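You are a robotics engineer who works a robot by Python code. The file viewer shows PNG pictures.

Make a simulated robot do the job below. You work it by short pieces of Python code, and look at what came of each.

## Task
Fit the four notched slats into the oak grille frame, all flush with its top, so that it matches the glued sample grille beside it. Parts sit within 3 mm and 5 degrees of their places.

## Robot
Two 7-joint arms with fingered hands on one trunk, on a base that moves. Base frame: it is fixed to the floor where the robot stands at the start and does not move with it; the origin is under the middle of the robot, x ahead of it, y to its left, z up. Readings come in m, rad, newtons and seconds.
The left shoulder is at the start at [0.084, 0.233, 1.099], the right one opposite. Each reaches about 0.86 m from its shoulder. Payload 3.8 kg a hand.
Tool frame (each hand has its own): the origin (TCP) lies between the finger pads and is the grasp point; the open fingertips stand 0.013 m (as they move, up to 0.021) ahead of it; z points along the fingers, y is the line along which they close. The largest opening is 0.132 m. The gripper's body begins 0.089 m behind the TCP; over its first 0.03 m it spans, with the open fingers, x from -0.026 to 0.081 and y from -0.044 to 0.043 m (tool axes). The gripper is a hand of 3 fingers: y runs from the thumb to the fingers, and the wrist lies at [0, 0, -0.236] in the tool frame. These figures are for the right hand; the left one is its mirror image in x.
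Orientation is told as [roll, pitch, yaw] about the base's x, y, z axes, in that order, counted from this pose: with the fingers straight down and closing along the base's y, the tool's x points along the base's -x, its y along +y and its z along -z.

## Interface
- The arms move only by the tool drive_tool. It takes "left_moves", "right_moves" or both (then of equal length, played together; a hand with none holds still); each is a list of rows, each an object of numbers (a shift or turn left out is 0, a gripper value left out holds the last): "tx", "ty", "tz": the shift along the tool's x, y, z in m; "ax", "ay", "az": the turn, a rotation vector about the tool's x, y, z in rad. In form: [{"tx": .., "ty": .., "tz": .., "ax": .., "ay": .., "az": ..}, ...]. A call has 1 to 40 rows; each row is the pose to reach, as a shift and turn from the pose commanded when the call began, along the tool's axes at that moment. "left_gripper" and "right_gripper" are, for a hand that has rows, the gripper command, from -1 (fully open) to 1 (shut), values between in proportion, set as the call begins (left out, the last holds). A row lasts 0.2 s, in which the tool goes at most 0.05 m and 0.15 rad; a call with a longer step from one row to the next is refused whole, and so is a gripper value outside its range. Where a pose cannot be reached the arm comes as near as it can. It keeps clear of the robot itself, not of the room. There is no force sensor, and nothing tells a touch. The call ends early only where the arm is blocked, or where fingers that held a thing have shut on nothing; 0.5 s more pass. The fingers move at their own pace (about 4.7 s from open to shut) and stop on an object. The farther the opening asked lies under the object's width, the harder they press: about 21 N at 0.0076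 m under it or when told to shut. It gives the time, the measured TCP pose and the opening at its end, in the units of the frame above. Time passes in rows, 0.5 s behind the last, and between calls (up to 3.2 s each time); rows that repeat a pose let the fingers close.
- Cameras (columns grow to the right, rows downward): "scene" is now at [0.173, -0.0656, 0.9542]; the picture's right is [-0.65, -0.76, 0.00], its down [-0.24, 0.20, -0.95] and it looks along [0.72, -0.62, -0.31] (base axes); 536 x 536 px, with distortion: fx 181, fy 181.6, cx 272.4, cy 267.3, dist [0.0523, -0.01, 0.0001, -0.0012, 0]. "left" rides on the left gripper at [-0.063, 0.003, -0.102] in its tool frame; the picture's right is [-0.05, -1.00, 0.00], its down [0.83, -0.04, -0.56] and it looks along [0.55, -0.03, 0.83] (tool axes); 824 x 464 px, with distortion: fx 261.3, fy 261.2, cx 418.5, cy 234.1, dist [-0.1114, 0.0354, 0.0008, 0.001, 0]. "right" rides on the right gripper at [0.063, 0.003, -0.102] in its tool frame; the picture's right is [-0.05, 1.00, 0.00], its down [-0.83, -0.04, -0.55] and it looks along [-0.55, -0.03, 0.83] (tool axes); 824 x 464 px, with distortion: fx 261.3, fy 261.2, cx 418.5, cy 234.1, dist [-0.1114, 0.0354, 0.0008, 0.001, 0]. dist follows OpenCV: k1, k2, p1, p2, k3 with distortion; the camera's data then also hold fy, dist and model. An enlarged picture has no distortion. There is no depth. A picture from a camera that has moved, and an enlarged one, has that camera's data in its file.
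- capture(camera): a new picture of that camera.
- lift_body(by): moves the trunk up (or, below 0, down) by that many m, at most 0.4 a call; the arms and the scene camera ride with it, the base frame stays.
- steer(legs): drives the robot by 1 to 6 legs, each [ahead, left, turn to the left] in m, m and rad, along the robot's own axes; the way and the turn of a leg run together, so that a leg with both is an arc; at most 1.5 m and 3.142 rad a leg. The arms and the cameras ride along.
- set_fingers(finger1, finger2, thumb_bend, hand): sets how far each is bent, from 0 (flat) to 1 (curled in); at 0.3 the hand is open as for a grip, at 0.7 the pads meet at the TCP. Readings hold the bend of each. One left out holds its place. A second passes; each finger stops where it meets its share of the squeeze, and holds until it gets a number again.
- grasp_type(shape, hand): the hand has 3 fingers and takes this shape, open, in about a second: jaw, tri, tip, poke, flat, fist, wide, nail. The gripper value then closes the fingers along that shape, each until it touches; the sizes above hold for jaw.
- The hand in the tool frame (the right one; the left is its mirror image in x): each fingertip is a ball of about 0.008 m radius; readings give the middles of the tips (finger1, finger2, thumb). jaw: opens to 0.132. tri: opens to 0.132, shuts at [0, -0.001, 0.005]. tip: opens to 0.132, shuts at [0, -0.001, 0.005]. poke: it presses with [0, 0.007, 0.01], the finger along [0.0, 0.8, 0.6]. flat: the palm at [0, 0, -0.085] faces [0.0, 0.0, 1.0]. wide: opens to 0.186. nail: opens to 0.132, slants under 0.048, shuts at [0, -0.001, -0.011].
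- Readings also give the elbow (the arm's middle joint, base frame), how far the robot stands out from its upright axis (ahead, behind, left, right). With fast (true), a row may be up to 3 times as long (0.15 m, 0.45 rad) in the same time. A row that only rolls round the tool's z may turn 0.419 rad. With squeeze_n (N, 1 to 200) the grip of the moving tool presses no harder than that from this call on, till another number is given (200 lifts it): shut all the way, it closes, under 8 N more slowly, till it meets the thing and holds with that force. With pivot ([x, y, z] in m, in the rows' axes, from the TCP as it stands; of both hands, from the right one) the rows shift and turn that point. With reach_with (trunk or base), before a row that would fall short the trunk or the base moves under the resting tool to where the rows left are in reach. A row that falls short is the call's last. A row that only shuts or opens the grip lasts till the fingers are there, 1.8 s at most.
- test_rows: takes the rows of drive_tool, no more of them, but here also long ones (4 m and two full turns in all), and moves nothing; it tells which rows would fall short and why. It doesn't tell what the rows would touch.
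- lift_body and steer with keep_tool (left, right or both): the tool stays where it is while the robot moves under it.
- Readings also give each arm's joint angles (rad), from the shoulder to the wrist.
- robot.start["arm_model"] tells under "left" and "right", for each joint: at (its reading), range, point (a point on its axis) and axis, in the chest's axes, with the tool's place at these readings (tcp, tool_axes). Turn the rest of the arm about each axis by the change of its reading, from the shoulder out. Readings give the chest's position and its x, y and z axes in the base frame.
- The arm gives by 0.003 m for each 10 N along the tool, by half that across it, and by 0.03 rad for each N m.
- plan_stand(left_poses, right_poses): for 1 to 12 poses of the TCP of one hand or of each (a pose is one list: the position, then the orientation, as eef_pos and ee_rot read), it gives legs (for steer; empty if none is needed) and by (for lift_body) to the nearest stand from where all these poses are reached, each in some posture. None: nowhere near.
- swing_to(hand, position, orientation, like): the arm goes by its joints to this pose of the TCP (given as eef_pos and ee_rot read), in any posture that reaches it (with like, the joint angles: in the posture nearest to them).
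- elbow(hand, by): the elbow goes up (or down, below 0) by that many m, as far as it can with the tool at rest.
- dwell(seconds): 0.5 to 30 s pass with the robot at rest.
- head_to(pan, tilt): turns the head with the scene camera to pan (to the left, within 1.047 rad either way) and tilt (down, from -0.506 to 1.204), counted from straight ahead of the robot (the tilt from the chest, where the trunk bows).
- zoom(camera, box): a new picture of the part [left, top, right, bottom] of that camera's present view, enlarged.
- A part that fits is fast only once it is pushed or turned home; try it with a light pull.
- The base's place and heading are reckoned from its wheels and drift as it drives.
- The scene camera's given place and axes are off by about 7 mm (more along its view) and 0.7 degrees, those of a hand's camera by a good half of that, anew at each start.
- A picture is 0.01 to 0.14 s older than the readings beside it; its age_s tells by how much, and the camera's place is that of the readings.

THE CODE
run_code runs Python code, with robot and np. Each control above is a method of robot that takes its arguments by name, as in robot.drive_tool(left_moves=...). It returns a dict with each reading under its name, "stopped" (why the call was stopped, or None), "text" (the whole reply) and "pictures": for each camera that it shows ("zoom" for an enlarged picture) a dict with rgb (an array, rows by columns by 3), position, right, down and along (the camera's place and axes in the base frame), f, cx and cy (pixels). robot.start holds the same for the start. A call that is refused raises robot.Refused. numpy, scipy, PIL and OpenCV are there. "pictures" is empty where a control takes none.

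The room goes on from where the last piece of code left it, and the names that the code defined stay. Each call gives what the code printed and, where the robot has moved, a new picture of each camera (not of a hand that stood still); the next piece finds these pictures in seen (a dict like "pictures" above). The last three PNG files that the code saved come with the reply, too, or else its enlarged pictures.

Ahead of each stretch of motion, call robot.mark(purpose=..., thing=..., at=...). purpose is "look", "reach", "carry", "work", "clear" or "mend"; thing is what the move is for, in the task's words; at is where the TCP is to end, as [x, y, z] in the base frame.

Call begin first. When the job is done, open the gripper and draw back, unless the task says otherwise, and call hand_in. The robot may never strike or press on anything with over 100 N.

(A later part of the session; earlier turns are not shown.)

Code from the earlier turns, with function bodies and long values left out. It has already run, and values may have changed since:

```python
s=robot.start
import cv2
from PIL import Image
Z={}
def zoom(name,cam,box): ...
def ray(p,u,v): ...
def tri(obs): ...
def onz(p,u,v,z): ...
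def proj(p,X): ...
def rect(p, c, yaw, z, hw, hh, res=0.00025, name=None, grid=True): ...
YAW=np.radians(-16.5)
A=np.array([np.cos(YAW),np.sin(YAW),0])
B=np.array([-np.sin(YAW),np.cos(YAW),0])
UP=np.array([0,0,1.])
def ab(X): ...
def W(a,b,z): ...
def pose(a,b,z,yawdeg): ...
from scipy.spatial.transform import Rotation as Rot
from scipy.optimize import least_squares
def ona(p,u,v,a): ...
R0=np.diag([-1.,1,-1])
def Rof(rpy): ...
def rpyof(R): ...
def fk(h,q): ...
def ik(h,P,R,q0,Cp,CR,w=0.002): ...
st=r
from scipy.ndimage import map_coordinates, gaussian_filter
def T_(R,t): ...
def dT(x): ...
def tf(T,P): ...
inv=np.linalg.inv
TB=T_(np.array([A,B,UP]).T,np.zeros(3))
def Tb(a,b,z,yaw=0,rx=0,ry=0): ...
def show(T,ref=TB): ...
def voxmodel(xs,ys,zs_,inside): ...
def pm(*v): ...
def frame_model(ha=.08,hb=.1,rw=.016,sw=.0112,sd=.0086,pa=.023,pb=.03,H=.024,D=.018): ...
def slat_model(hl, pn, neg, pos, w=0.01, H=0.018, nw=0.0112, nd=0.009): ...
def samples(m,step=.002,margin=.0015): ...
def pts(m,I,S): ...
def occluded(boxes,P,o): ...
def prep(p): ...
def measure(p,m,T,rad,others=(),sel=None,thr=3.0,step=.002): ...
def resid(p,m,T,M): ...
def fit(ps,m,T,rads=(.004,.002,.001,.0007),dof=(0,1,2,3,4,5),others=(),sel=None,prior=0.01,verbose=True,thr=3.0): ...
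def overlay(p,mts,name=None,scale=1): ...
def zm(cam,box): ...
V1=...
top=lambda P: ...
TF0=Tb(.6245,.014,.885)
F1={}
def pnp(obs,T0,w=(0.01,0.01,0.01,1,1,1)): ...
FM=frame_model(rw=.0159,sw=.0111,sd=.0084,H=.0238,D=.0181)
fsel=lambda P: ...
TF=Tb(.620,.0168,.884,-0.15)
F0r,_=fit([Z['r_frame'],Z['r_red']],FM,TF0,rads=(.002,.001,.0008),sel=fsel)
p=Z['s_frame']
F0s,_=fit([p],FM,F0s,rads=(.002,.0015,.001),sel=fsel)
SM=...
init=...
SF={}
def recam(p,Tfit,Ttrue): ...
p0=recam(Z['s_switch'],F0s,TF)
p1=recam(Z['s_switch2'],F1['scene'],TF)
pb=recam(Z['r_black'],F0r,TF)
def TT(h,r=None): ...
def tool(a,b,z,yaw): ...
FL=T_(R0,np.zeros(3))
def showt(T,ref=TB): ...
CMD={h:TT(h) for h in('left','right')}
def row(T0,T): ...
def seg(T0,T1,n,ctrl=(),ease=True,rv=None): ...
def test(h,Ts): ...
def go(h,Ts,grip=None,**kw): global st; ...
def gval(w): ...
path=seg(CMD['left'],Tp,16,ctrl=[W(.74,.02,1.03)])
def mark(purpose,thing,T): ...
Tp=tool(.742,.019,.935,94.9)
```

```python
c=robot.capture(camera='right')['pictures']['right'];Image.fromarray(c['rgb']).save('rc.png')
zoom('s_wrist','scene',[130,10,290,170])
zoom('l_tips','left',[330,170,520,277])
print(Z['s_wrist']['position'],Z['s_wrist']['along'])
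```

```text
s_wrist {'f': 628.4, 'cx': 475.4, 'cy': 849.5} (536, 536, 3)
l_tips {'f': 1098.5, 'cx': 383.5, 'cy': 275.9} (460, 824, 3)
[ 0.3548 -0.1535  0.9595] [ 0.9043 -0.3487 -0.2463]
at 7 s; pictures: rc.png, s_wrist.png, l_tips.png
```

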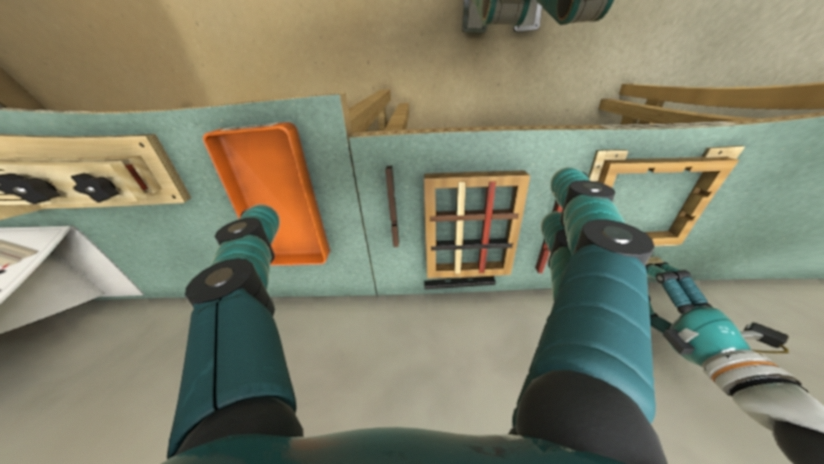

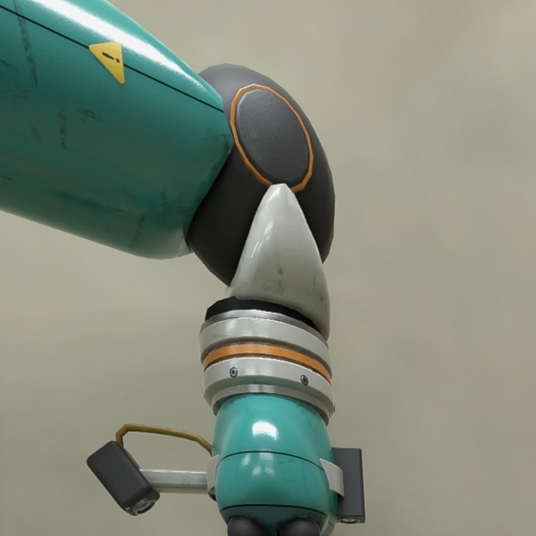

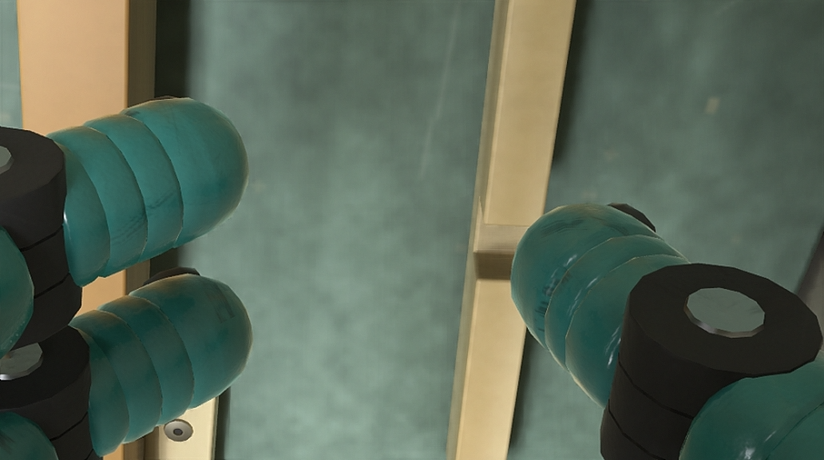

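```python
def camT(p):
    R=np.array([p['right'],p['down'],p['along']]).T;U,_,Vt=np.linalg.svd(R);return T_(U@Vt,p['position'])
CAMN={h:inv(TT(h,s))@camT(s['pictures'][h]) for h in('left','right')}
print(CAMN['left'],inv(TT('left'))@camT(seen['left']))
def withcam(p,T):
    q=dict(p);q['position']=T[:3,3].copy();q['right'],q['down'],q['along']=T[:3,0].copy(),T[:3,1].copy(),T[:3,2].copy();return q
pl=withcam(seen['left'],CAMN['left'])
def onx(p,u,v,x): o,d=ray(p,u,v);return o+d*(x-o[0])/d[0]
for q,x in [((575,294),-.009),((605,305),-.009),((497,243),-.008),((521,247),-.008),((256,256),-.021),((226,265),-.021),((322,207),-.020),((302,211),-.020),((610,400),0),((622,460),0)]: print(q,onx(pl,*q,x))
def tipfit(p,h,tips,Tc,arc=75,name=None,rads=(.003,.0015,.0007)):
    # fits the camera's shift in the tool frame to the inner outlines of the fingertip balls
    g,_=prep(p);x=np.zeros(4);tips=np.array(tips)
    def outline(x,k,ang):
        q=withcam(p,T_(Tc[:3,:3],Tc[:3,3]+x[:3]*1e-3));c=tips[k];d=c-q['position'];D=np.linalg.norm(d);d/=D;r=.008+x[3]*1e-3
        e=np.array([0,-np.sign(c[1]-tips[:,1].mean()),0.]);e-=d*(e@d);e/=np.linalg.norm(e);f=np.cross(d,e);rr=r*D/np.sqrt(D*D-r*r)
        return proj(q,c+rr*(np.cos(ang)[:,None]*e+np.sin(ang)[:,None]*f)),proj(q,c),D
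    ang=np.radians(np.linspace(-arc,arc,41))
    for rad in rads:
        Ms=[]
        for k in range(3):
            uv,c,D=outline(x,k,ang);n=uv-c;n/=np.linalg.norm(n,axis=1,keepdims=True);rp=rad*p['f']/D
            ss=np.arange(-rp,rp,.5);q=uv[:,None]+ss[None,:,None]*n[:,None]
            pr=map_coordinates(g[...,0]/(g[...,1]+8),[q[...,1],q[...,0]],order=1);gr=pr[:,2:]-pr[:,:-2];j=gr.argmax(1)
            Ms.append((uv+ss[j+1][:,None]*n,n,D/p['f']*1000))
        f=lambda x:np.concatenate([((outline(x,k,ang)[0]-Ms[k][0])*Ms[k][1]).sum(1)*Ms[k][2] for k in range(3)]+[0.03*x])
        r=least_squares(f,x,loss='cauchy',f_scale=.15);x=r.x
    print('tip fit',x.round(2),'med',np.median(abs(r.fun)).round(3))
    if name:
        im=p['rgb'].copy()
        for k in range(3):
            for u,v in outline(x,k,np.linspace(0,6.28,90))[0]: cv2.circle(im,(int(u),int(v)),1,(255,0,0),-1)
            for u,v in outline(x*0,k,np.linspace(0,6.28,40))[0]: cv2.circle(im,(int(u),int(v)),1,(255,255,0),-1)
        Image.fromarray(im).save(name+'.png')
    return x
xt=tipfit(Z['l_tips'],'left',st['left_fingertips'],CAMN['left'],name='o_tips')
V2=[zm('left',b) for b in ([390,10,540,110],[380,100,530,200],[370,200,520,300],[60,60,260,290],[200,0,400,170])]
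Tf2,_=fit(V2[3:],FM,F1['left'],rads=(.004,.003,.002,.001,.0007),sel=fsel)
Tp2,_=fit(V2[:3],SM['pale'],Tf2@SF['pale'],rads=(.002,.001,.0007),dof=(0,1,2,5))
print(show(Tp2,Tf2))
overlay(seen['left'],[(FM,Tf2),(SM['pale'],Tp2)],'o_left',scale=2);overlay(V2[1],[(SM['pale'],Tp2)],'o_l1');
```

```text
[[-0.053   0.83    0.5552 -0.0617]
 [-0.9986 -0.0435 -0.0304  0.0034]
 [-0.0011 -0.5561  0.8311 -0.1017]
 [ 0.      0.      0.      1.    ]] [[-0.0528  0.831   0.5537 -0.0625]
 [-0.9986 -0.0444 -0.0286  0.0028]
 [ 0.0008 -0.5545  0.8322 -0.1024]
 [ 0.      0.      0.      1.    ]]
(575, 294) [-0.009  -0.0452 -0.0507]
(605, 305) [-0.009  -0.0524 -0.0548]
(497, 243) [-0.008  -0.0283 -0.0249]
(521, 247) [-0.008  -0.0368 -0.0268]
(256, 256) [-0.021   0.0412 -0.0536]
(226, 265) [-0.021   0.0467 -0.0574]
(322, 207) [-0.02    0.0333 -0.0255]
(302, 211) [-0.02    0.0389 -0.0287]
(610, 400) [ 0.     -0.0451 -0.0762]
(622, 460) [ 0.     -0.0405 -0.0871]
tip fit [-1.47 -0.17  1.03 -1.07] med 0.271
  n [229, 12] med 0.111 mm pos [617.1   21.9  886.56] mm rot [-1.11  1.57  1.46] deg
  n [25, 59, 24] med 0.053 mm pos [761.12  23.05 834.6 ] mm rot [ 1.64  1.01 94.97] deg
pos [145.37  -1.58 -48.03] mm rot [ 0.    0.   93.49] deg
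at 7 s; pictures: o_tips.png, o_left.png, o_l1.png
```

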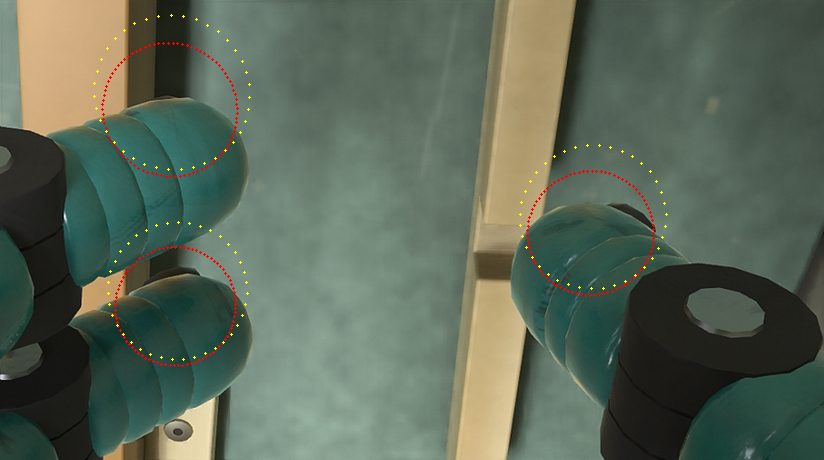

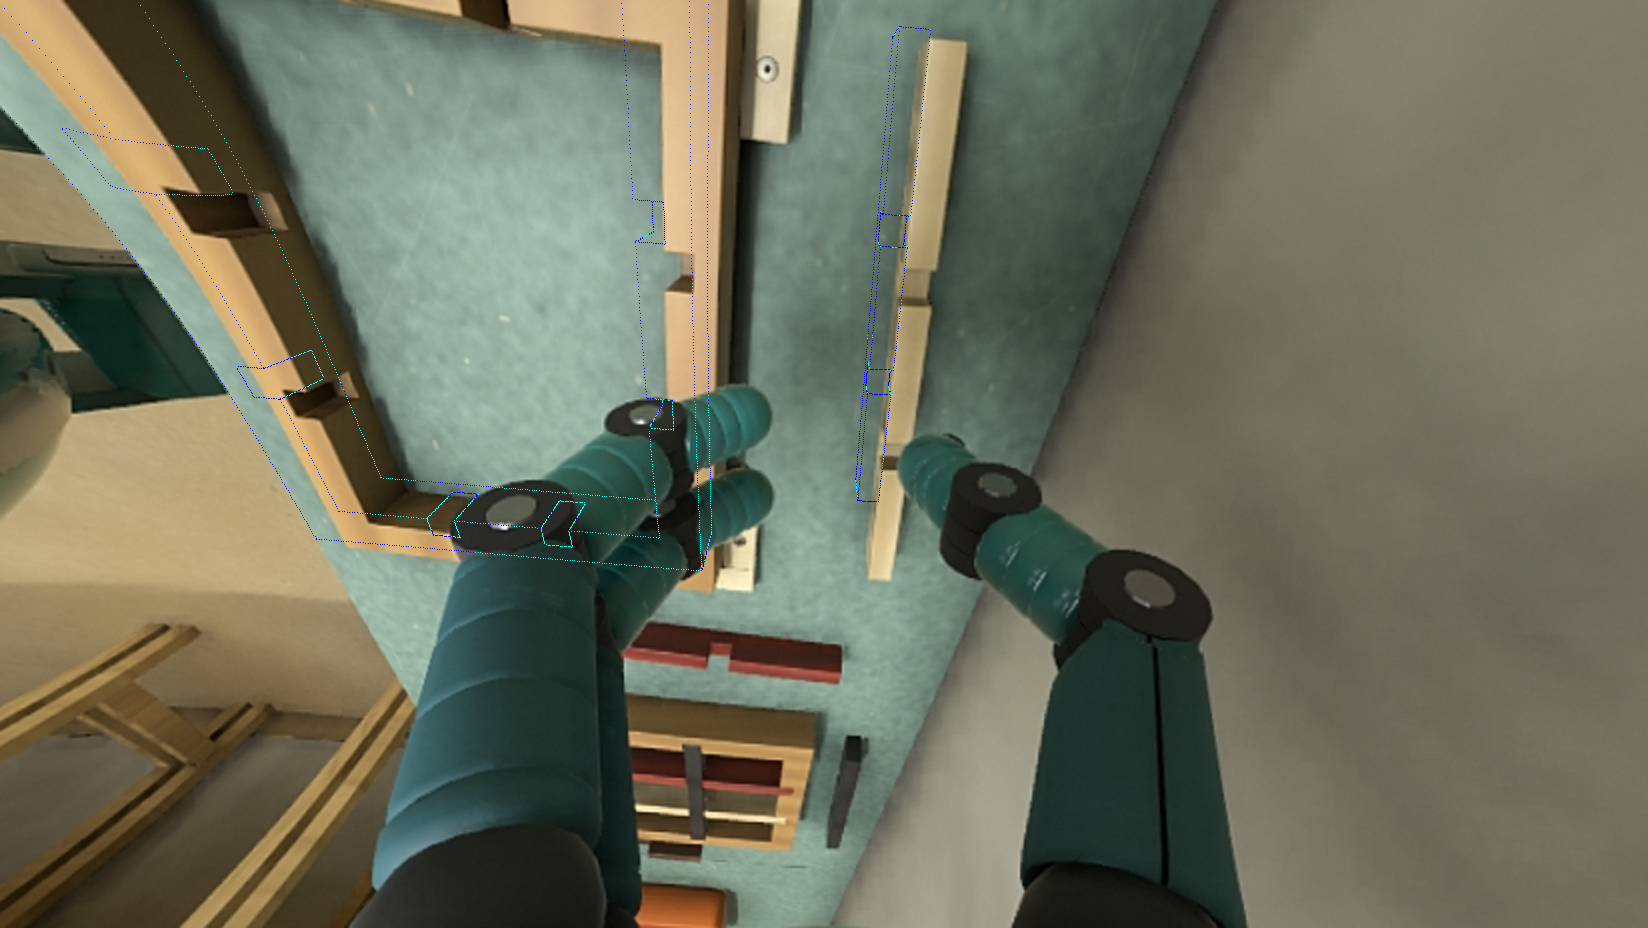

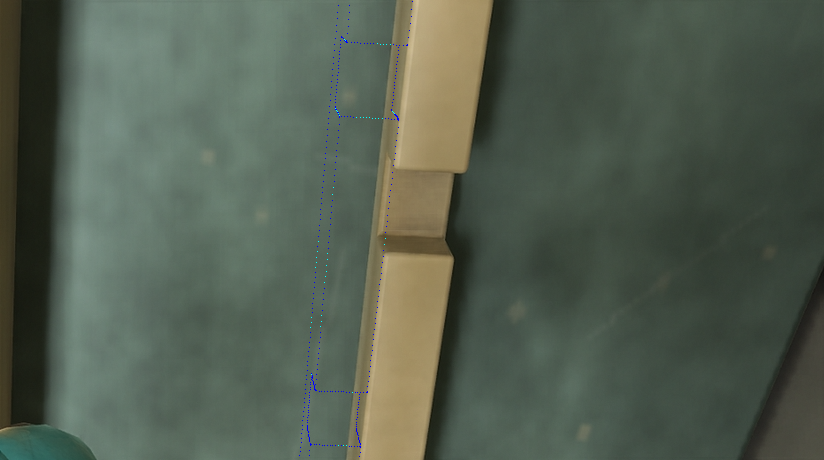

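```python
p=seen['left'];h2=lambda u,v:(u/2-.25,v/2-.25)
Tf2=pnp([(p,(-.08,-.1,0),h2(347,547)),(p,(-.064,-.084,0),h2(372,521)),(p,(.08,-.1,0),h2(703,592)),(p,(.064,.084,0),h2(660,45)),(p,(-.0724,.0355,0),h2(163,188)),(p,(.064,.0244,0),h2(667,293))],TF)
Tf2,_=fit(V2[3:],FM,Tf2,rads=(.002,.001,.0007),sel=fsel)
Tp2,Mp=fit(V2[:3],SM['pale'],Tf2@SF['pale'],rads=(.002,.001,.0007),dof=(0,1,5))
print(show(Tp2,Tf2))
overlay(seen['left'],[(FM,Tf2),(SM['pale'],Tp2)],'o_left',scale=2);overlay(V2[1],[(SM['pale'],Tp2)],'o_l1');
# nominal mounts
def nominal(h):
    Ms=[inv(TT(h,s))@camT(s['pictures'][h]),inv(TT(h))@camT(seen[h] if h in seen else c)]
    return T_(Rot.from_matrix([M[:3,:3] for M in Ms]).mean().as_matrix(),[-.063 if h=='left' else .063,.003,-.102])
CAMN={h:nominal(h) for h in('left','right')}
HE={'left':[(camT(V1['left'][0]),inv(camT(V1['left'][0]))@F1['left']),(camT(V2[0]),inv(camT(V2[0]))@Tf2)]}
xt=tipfit(Z['l_tips'],'left',st['left_fingertips'],T_(CAMN['left'][:3,:3],CAMN['left'][:3,3]+[-.006,0,0.002]),name='o_tips')
def handeye(h,TFp=None):
    def f(x):
        D=dT(np.r_[x[:3]*1e-3,np.radians(x[3:6])]);F=Tb(*(np.array([.62,.0168,.884])+x[6:9]*1e-3),x[9]);o=[]
        for C,CF in HE[h]:
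            E=inv(F)@C@D@CF;o+=[E[:3,3]*1000/.7,np.degrees(Rot.from_matrix(E[:3,:3]).as_rotvec())/.2]
        return np.concatenate(o+[x[:3]/4,x[3:6]/.4,x[6:9]/3])
    r=least_squares(f,np.zeros(10));print(h,'hand-eye',r.x.round(2),'\n res',r.fun.round(1));x=r.x
    return dT(np.r_[x[:3]*1e-3,np.radians(x[3:6])]),Tb(*(np.array([.62,.0168,.884])+x[6:9]*1e-3),x[9])
DC={};DC['left'],TFl=handeye('left');print((CAMN['left']@DC['left'])[:3,3],show(TFl))
```

```text
n [510, 228] med 0.126 mm pos [624.87  10.74 885.62] mm rot [ 0.03 -0.11  0.02] deg
  n [81, 123, 149] med 0.074 mm pos [765.9   14.12 879.9 ] mm rot [-0.12 -0.02 95.11] deg
pos [141.02   3.34  -6.  ] mm rot [ 0.    0.   95.09] deg
tip fit [-2.34 -0.08 -4.31 -0.43] med 0.201
left hand-eye [ 0.61 -5.56 -2.5   0.09 -0.12  0.05  4.08  0.57  0.56 -0.15] 
 res [ 0.   0.3 -0.1 -0.1  0.4 -0.3  0.3 -0.2  0.2  0.5 -0.1  0.3  0.2 -1.4 -0.6  0.2 -0.3  0.1  1.4  0.2  0.2]
[-0.069   0.0027 -0.101 ] pos [624.08  17.37 884.56] mm rot [ 0.    0.   -0.15] deg
at 7 s; pictures: o_left.png, o_l1.png, o_tips.png
```

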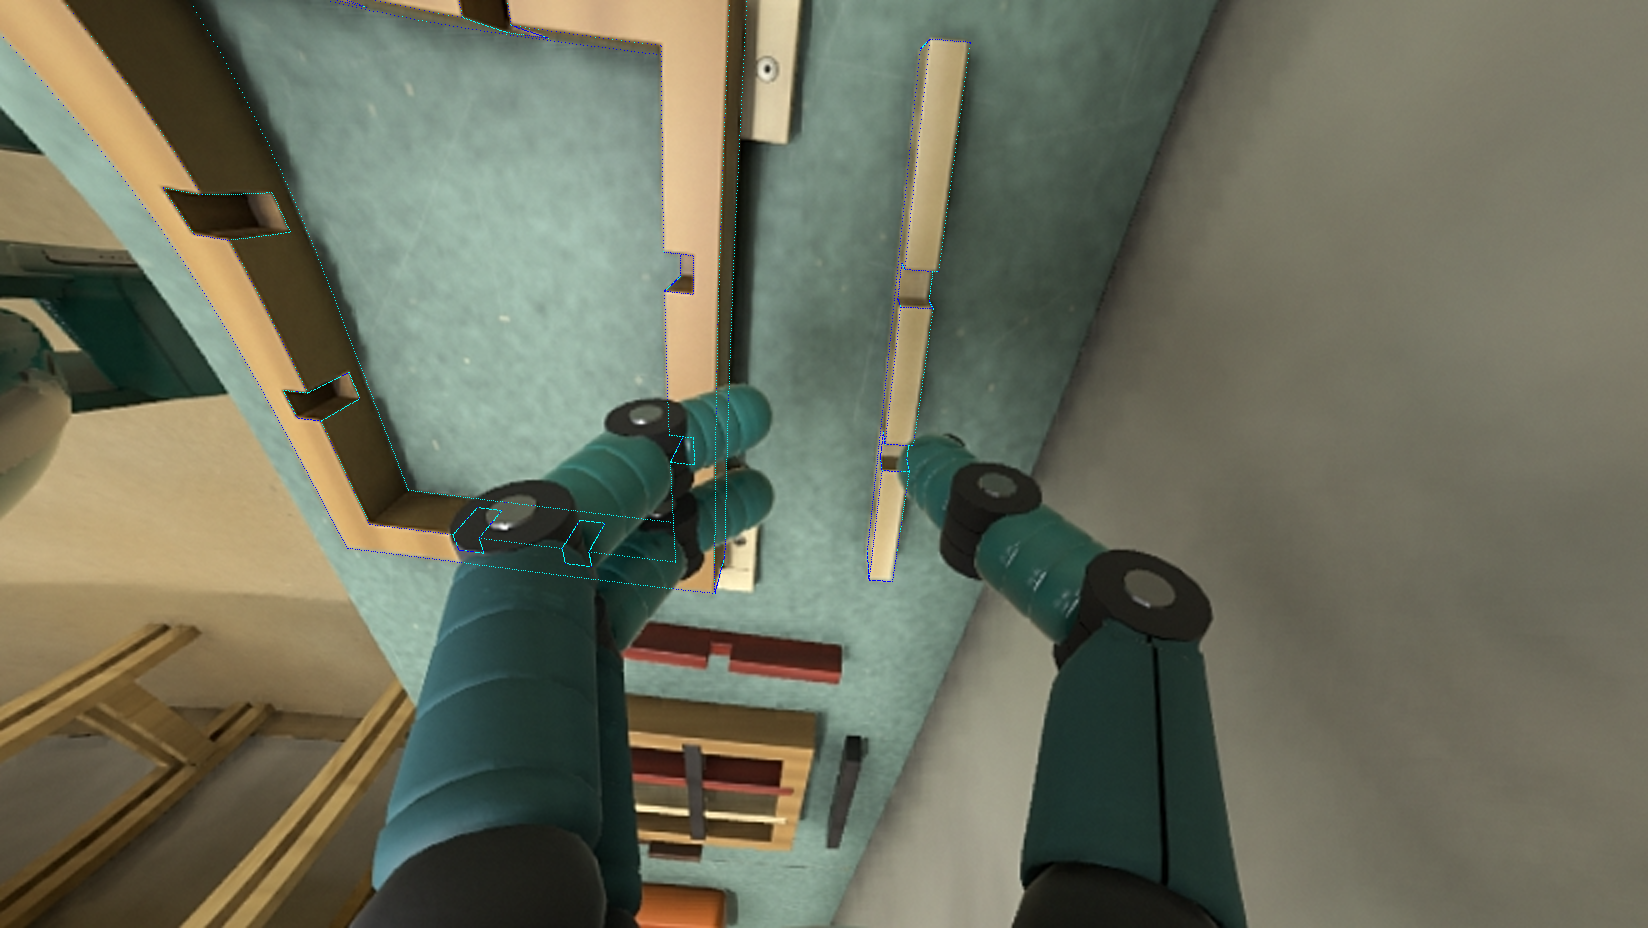

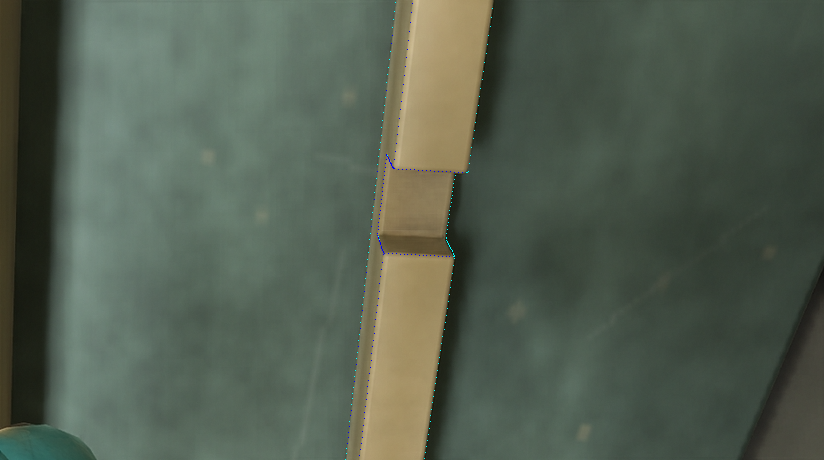

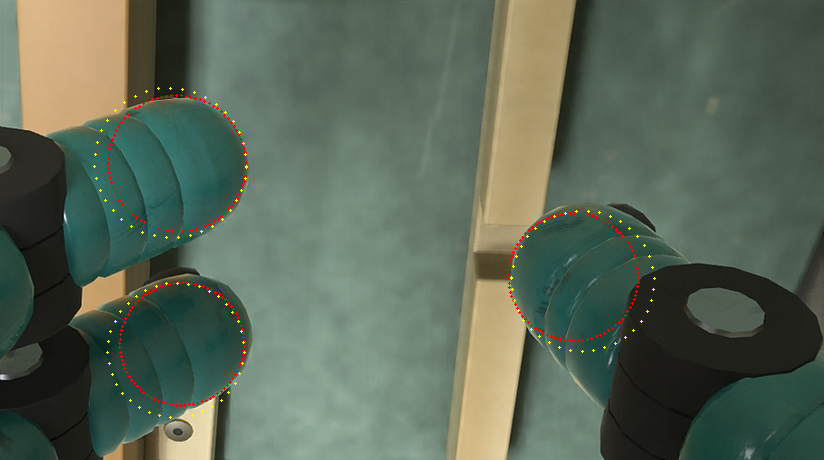

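```python
TF=Tb(.6243,.0173,.8846,-0.1)
CAM={'left':CAMN['left']@DC['left']}
pl=withcam(seen['left'],CAM['left'])
for q,x in [((575,294),-.009),((605,305),-.009),((497,243),-.008),((521,247),-.008),((256,256),-.021),((226,265),-.021),((322,207),-.020),((302,211),-.020),((610,400),0),((622,460),0)]: print(q,onx(pl,*q,x))
S2=[zm('scene',[40,220,190,370]),zm('scene',[170,210,320,360])]
Fs2,_=fit(S2,FM,F1['scene'],rads=(.003,.002,.001,.0007),sel=fsel)
ws=recam(zm('scene',[130,130,330,270]),Fs2,TF);wl=recam(seen['left'],Tf2,TF)
def wallrect(p,a,b0,b1,z0,z1,res=.001):
    bb,zz=np.meshgrid(np.arange(b1,b0,-res),np.arange(z1,z0,-res));X=a*A+bb[...,None]*B+zz[...,None]*UP
    m=proj(p,X).astype(np.float32);return cv2.remap(p['rgb'],m[...,0],m[...,1],cv2.INTER_LINEAR).astype(float)
def hp(im):
    g=im.mean(2);ok=(abs(im[...,0]-im[...,1])<0.08*g)&(g>60);ok=cv2.erode(ok.astype(np.uint8),np.ones((5,5)))>0;l=np.log(g+1)*ok
    f=lambda s_:gaussian_filter(l,s_)/(gaussian_filter(ok*1.,s_)+1e-6)
    return (f(1.5)-f(8))*ok,ok
for a_ in np.arange(.82,.872,.004):
    (i1,m1),(i2,m2)=[hp(wallrect(p,a_,-.06,.12,.885,1.02)) for p in(ws,wl)];m=m1&m2
    print(round(a_,3),m.sum(),np.corrcoef(i1[m],i2[m])[0,1].round(3))
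Image.fromarray(np.hstack([np.clip(128+hp(wallrect(p,.835,-.06,.12,.885,1.02))[0]*3000,0,255) for p in(ws,wl)]).astype(np.uint8)).resize((1080,405)).save('wall.png')
print('table back',[ab(onz(wl,*q,.8606)) for q in[(608,0),(560,130),(520,232),(440,410)]])
pw=recam(Z['s_wrist'],Fs2,TF);im=pw['rgb'].copy()
Cp=np.array(st['chest position']);CR=np.array(st['chest axes']).T
_,_,jp,ja=fk('left',st['left_joint angles']);c6=CR@jp[5]+Cp;a6=CR@ja[5];e1=np.cross(a6,UP);print(ab(c6),ab(a6))
for rr in(.04,.05):
    for t in np.linspace(0,6.28,100):
        u,v=proj(pw,c6+rr*(np.cos(t)*e1+np.sin(t)*UP));cv2.circle(im,(int(u),int(v)),1,(255,0,0),-1)
Image.fromarray(im).save('o_w.png')
```

```text
(575, 294) [-0.009  -0.0524 -0.0425]
(605, 305) [-0.009  -0.0606 -0.0472]
(497, 243) [-0.008  -0.033  -0.0133]
(521, 247) [-0.008  -0.0427 -0.0155]
(256, 256) [-0.021   0.0478 -0.0439]
(226, 265) [-0.021   0.0543 -0.0484]
(322, 207) [-0.02    0.0384 -0.0109]
(302, 211) [-0.02    0.0451 -0.0147]
(610, 400) [ 0.     -0.0513 -0.0722]
(622, 460) [ 0.     -0.0461 -0.0844]
  n [449, 718] med 0.099 mm pos [622.74  21.03 887.52] mm rot [-0.87 -0.79 -0.66] deg
0.82 7111 0.338
0.824 7020 0.191
0.828 7020 0.239
0.832 7174 0.387
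0.836 7423 0.356
0.84 7713 0.203
0.844 8023 0.127
0.848 8253 0.108
0.852 8564 0.128
0.856 8827 0.133
0.86 9080 0.13
0.864 9349 0.116
0.868 9564 0.098
0.872 9780 0.05
table back [array([0.8284, 0.1341, 0.8606]), array([0.8303, 0.0661, 0.8606]), array([ 0.8307, -0.0154,  0.8606]), array([ 0.8292, -0.3599,  0.8606])]
[0.7423 0.0195 1.1707] [ 0.8823  0.4707 -0.0034]
at 7 s; pictures: wall.png, o_w.png
```

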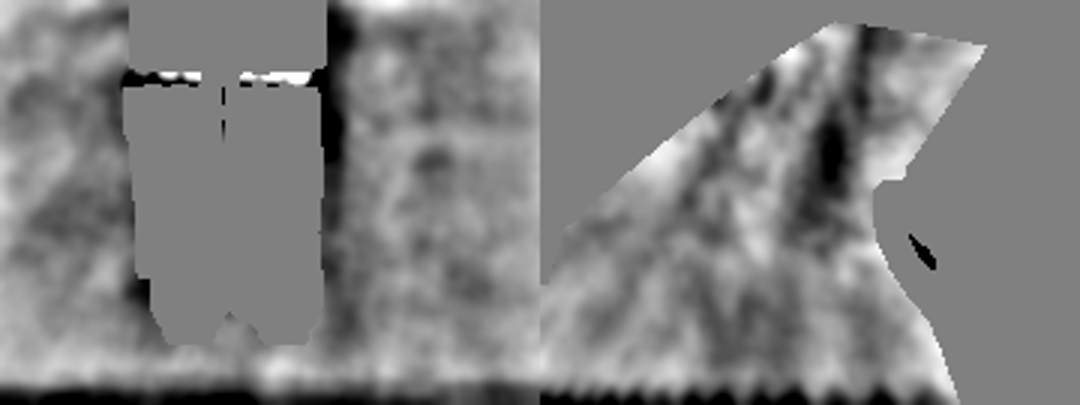

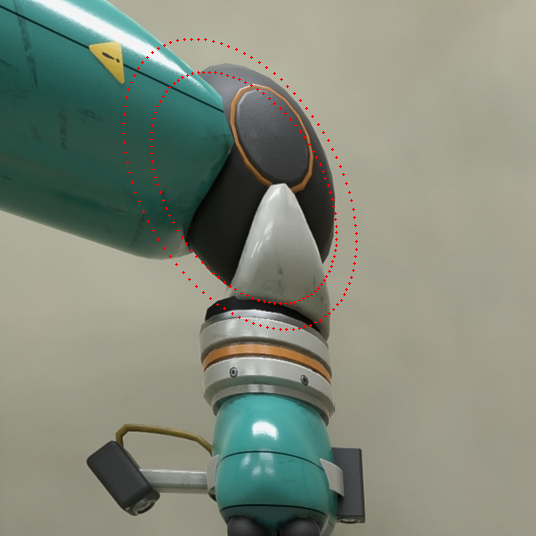

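```python
def drawtips(p,h,im=None,T=None):
    im=p['rgb'].copy() if im is None else im;T=TT(h) if T is None else T
    for c in tf(T,np.array(st[h+'_fingertips'])):
        d=c-p['position'];d/=np.linalg.norm(d);e=np.cross(d,[0.01,0,1]);e/=np.linalg.norm(e);f=np.cross(d,e)
        for t in np.linspace(0,6.28,40):
            u,v=proj(p,c+.008*(np.cos(t)*e+np.sin(t)*f))
            if 0<=u<im.shape[1]-1 and 0<=v<im.shape[0]-1: im[int(round(v)),int(round(u))]=(255,0,0)
    return im
p=recam(zm('scene',[175,190,265,280]),Fs2,TF)
SF['pale']=inv(Tf2)@Tp2
im=drawtips(p,'left',overlay(p,[(FM,TF),(SM['pale'],TF@SF['pale'])]));Image.fromarray(im).resize((1072,1072)).save('o_s.png')
Cc=CMD['left']@CAM['left']@inv(camT(V2[0]))
print(show(Cc@Tp2),show(Cc@Tf2),show(TF@SF['pale']))
```

```text
pos [765.4  20.9 878.2] mm rot [-0.15 -0.11 94.97] deg pos [624.36  17.85 883.84] mm rot [ 0.12 -0.14 -0.12] deg pos [765.32  20.39 878.6 ] mm rot [ 0.    0.   94.99] deg
at 7 s; pictures: o_s.png
```

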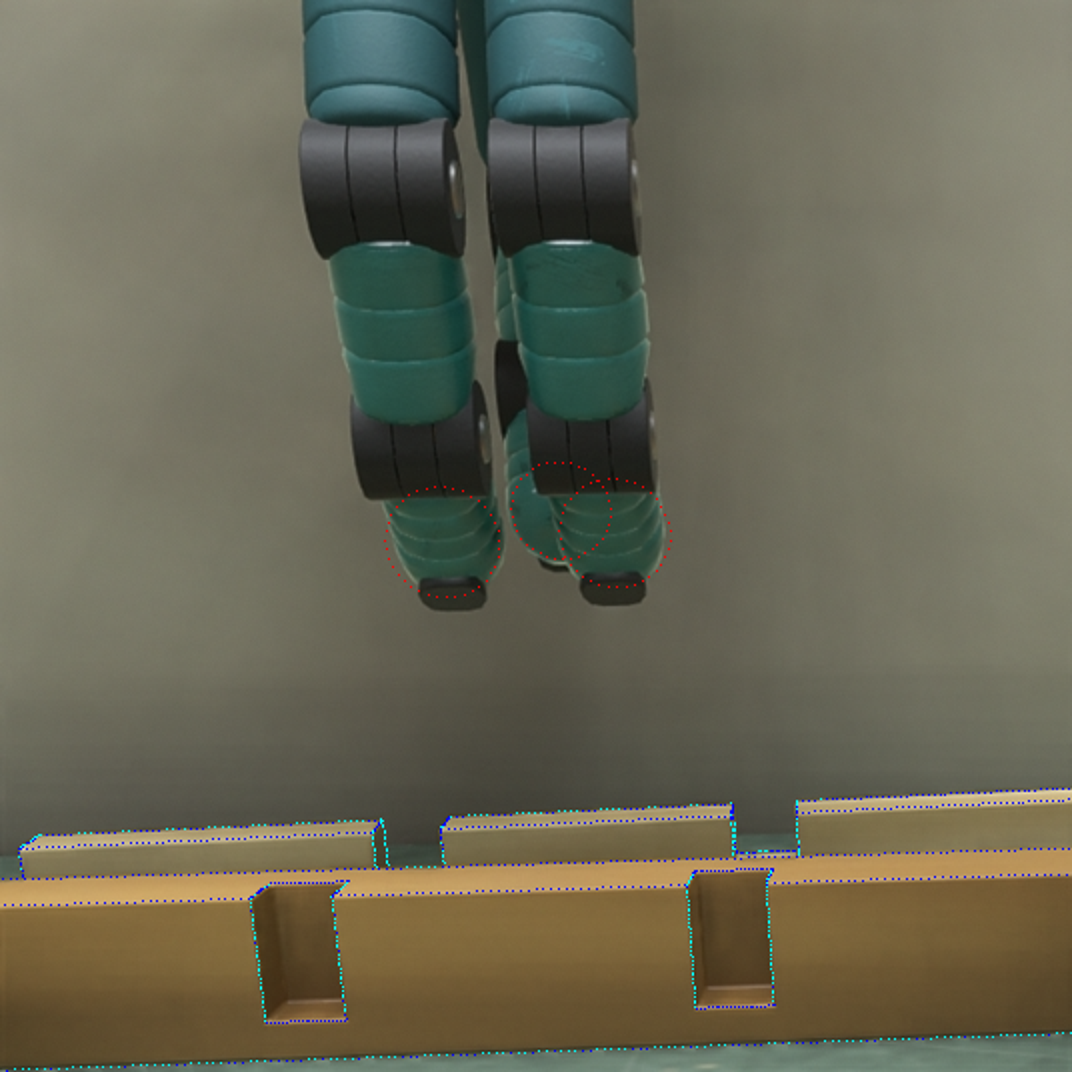

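```python
Sp=Tb(.7654,.0207,.8785,95.0)
g=ab(tf(Sp,[.006,0,0]));Tg=tool(g[0],g[1],.878,95.0)
mark('reach','pale notched slat',Tg)
go('left',seg(CMD['left'],Tg,8,ctrl=[W(g[0],g[1],.92),W(g[0],g[1],.905)]),grip=gval(.020))
def hz(h,box): return withcam(zm(h,box),CMD[h]@CAM[h])
V3=[hz('left',b) for b in ([365,0,515,100],[360,90,510,190],[345,180,505,280],[345,260,495,360])]
Sp3,_=fit(V3,SM['pale'],Sp,rads=(.002,.001,.0007),dof=(0,1,2,5),sel=lambda P:P[:,2]>-.01)
print('in tool',show(Sp3,CMD['left']@FL))
xt=tipfit(V3[2],'left',st['left_fingertips'],CAM['left'])
Image.fromarray(drawtips(V3[2],'left',overlay(V3[2],[(SM['pale'],Sp3)]),CMD['left'])).save('o1.png')
```

```text
t 9.4 stopped None 
 cmd  pos [764.88  26.68 878.  ] mm rot [ 0.  0. 95.] deg 
 meas pos [763.73  27.54 876.8 ] mm rot [ 0.11 -0.   94.77] deg 
 w 0.0212 [[-0.0117, 0.0179, 0.0052], [0.0119, 0.0183, 0.0051], [0.0005, -0.0181, 0.0039]] [2.101, 0.766, -1.513, 1.351, -1.367, 1.457, 1.105] out [0.641, 0.28, 0.374, 0.595] chest [0.2059, -0.1006, 1.0819]
  n [33, 47, 65, 102] med 0.026 mm pos [766.    21.33 878.34] mm rot [ 0.    0.   95.14] deg
in tool pos [-5.42 -0.65  0.34] mm rot [0.   0.   0.14] deg
tip fit [ 1.65 -0.26  1.81 -0.23] med 0.184
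at 9 s; pictures: scene, left, o1.png
```

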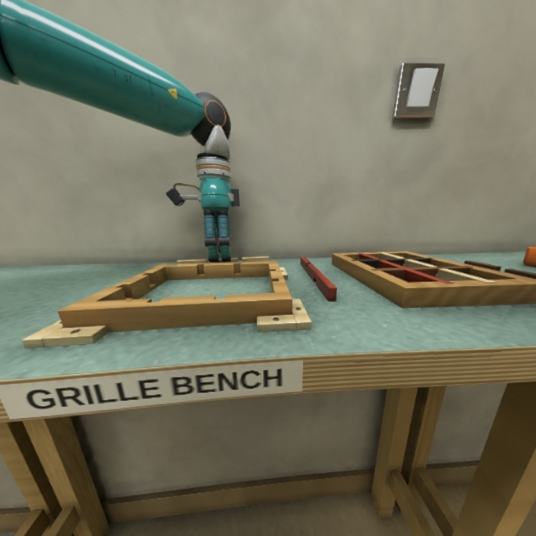

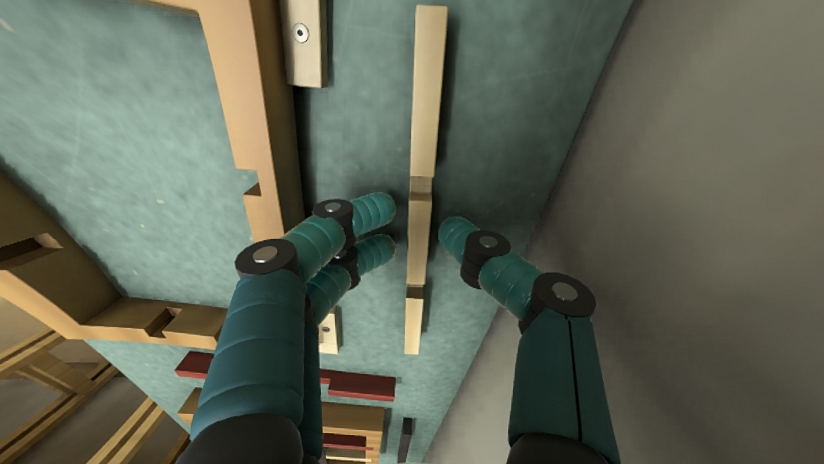

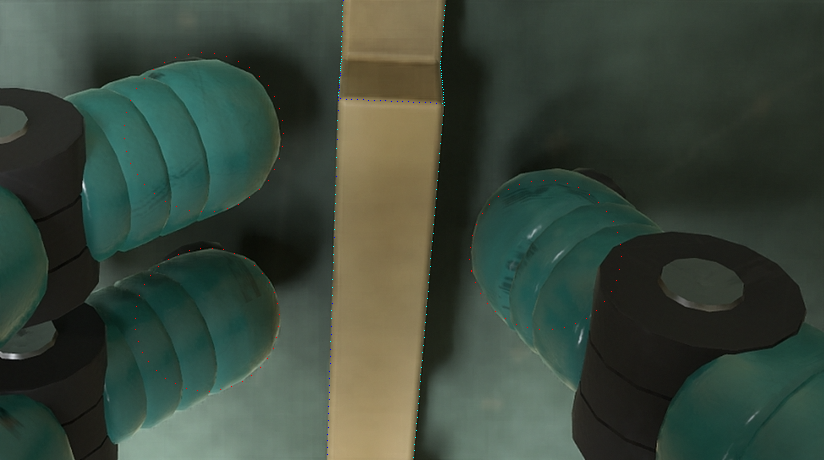

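```python
Tg=CMD['left']@dT(np.array([0,-.0007,0,0,0,0]))
go('left',[Tg]*5,grip=1,squeeze_n=7.5)
LB=([365,0,515,100],[360,90,510,190],[345,180,505,280],[345,260,495,360])
V3=[hz('left',b) for b in LB]
Sp3,_=fit(V3,SM['pale'],Sp3,rads=(.0015,.001,.0007))
print('in tool',show(Sp3,CMD['left']@FL))
Image.fromarray(drawtips(V3[2],'left',overlay(V3[2],[(SM['pale'],Sp3)]),CMD['left'])).save('o1.png')
```

```text
t 11.4 stopped None 
 cmd  pos [765.57  26.74 878.  ] mm rot [ 0.  0. 95.] deg 
 meas pos [765.05  25.54 878.4 ] mm rot [ 0.11 -0.   94.77] deg 
 w 0.0071 [[-0.0115, 0.0101, 0.0059], [0.012, 0.0102, 0.0052], [-0.0004, -0.0136, 0.0043]] [2.103, 0.766, -1.511, 1.353, -1.367, 1.457, 1.105] out [0.636, 0.28, 0.374, 0.595] chest [0.2059, -0.1006, 1.0819]
  n [32, 46, 61, 100] med 0.026 mm pos [766.53  21.56 878.32] mm rot [-3.45 -0.1  95.14] deg
in tool pos [-5.24 -0.5   0.32] mm rot [-3.45 -0.1   0.14] deg
at 11 s; pictures: scene, left, o1.png
```

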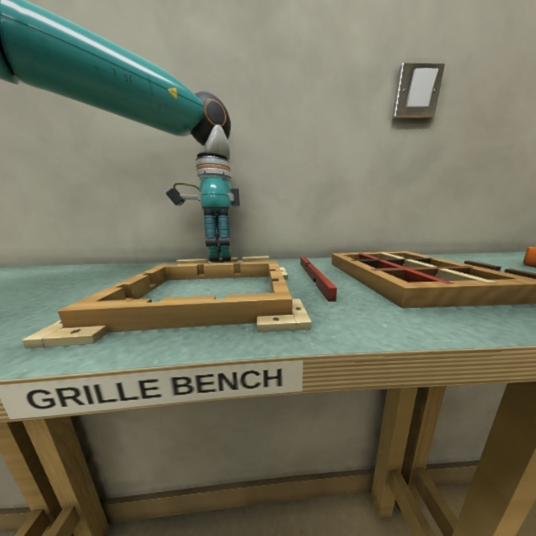

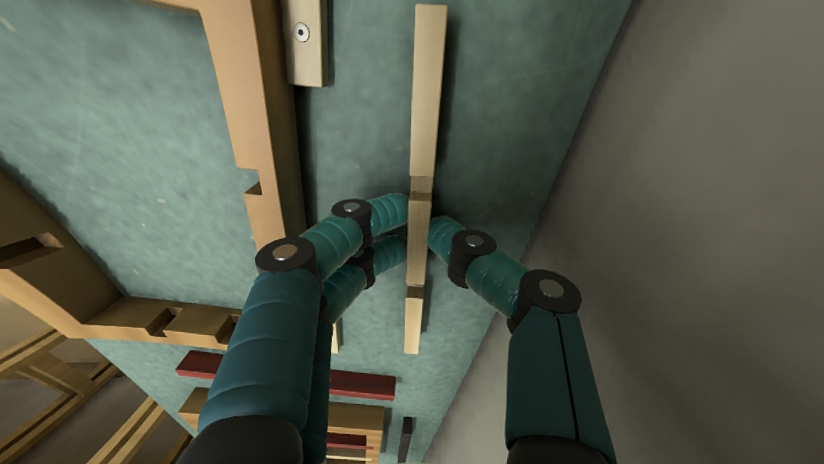

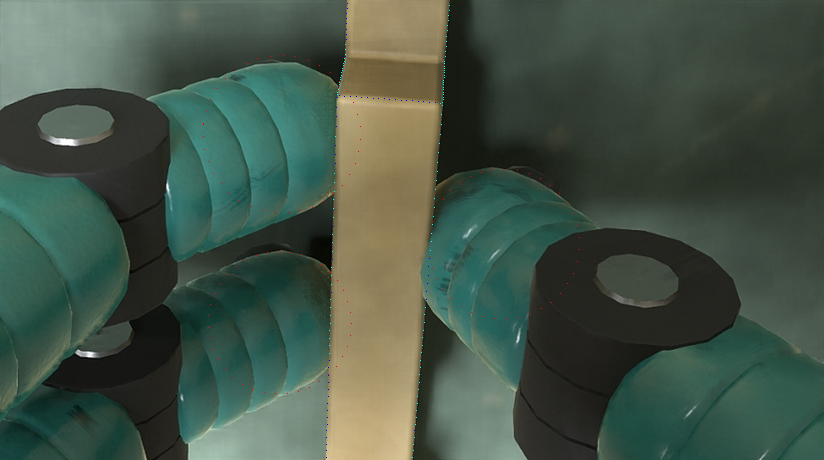

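```python
G=inv(CMD['left'])@Sp3
def place(a,b,yaw,dz=0): return T_(Rot.from_euler('z',yaw,degrees=True).as_matrix(),[a,b,dz])
PL=dict(pale=(.023,0,90),brown=(0,-.03,180),red=(-.023,0,90),black=(0,.03,0))
mark('carry','pale notched slat',TF@place(*PL['pale'])@inv(G))
Th=TF@place(*PL['pale'],.024)@inv(G)
p0=CMD['left'][:3,3]
go('left',seg(CMD['left'],Th,11,ctrl=[p0+[0,0,.075],Th[:3,3]+[0,0,.04]]))
def look(h,n,sb,fb,Tf=None,oth=(),name='o1',rads=(.003,.002,.001,.0007),ssel=None,sdof=(0,1,2,3,4,5)):
    Vs=[hz(h,b) for b in sb];Vf=[hz(h,b) for b in fb]
    S,_=fit(Vs,SM[n],CMD[h]@G,rads=(.001,.0006,.0005),sel=ssel,dof=sdof)
    Tf=TF if Tf is None else Tf
    F,_=fit(Vs+Vf,FM,Tf,rads=rads,sel=lambda P:P[:,2]>-.0185,others=[(SM[n],S)]+[(SM[k],Tf@place(*PL[k])) for k in oth])
    print('slat in tool',show(S,CMD[h]@FL));print('slat in frame',show(S,F))
    full=withcam(robot.capture(camera=h)['pictures'][h],CMD[h]@CAM[h])
    overlay(full,[(FM,F),(SM[n],S)],name,scale=2)
    return S,F,Vs,Vf
LF=([150,0,380,170],[470,0,640,120],[460,100,620,240],[130,200,300,380])
S,F,Vs,Vf=look('left','pale',LB,LF)
overlay(Vs[0],[(FM,F),(SM['pale'],S)],'o2');overlay(Vs[3],[(FM,F),(SM['pale'],S)],'o3');
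```

```text
t 14.1 stopped None 
 cmd  pos [646.8   22.51 908.3 ] mm rot [ 3.45  0.1  89.77] deg 
 meas pos [646.43  21.79 909.4 ] mm rot [ 3.27  0.11 89.61] deg 
 w 0.0071 [[-0.0115, 0.0101, 0.0059], [0.012, 0.0102, 0.0052], [-0.0004, -0.0136, 0.0043]] [2.159, 0.918, -1.47, 1.819, -1.286, 1.47, 1.337] out [0.52, 0.28, 0.405, 0.595] chest [0.2053, -0.1001, 1.0831]
  n [34, 49, 59, 103] med 0.024 mm pos [647.26  17.21 908.48] mm rot [-0.29  0.06 89.9 ] deg
  n [39, 70, 27, 158, 190, 49, 119, 118] med 0.065 mm pos [624.97  18.73 883.66] mm rot [-0.05  0.12  0.  ] deg
slat in tool pos [-5.3  -0.47  0.2 ] mm rot [-3.74 -0.04  0.14] deg
slat in frame pos [22.24 -1.55 24.87] mm rot [-0.41  0.01 89.9 ] deg
at 14 s; pictures: scene, left, o1.png, o2.png, o3.png
```

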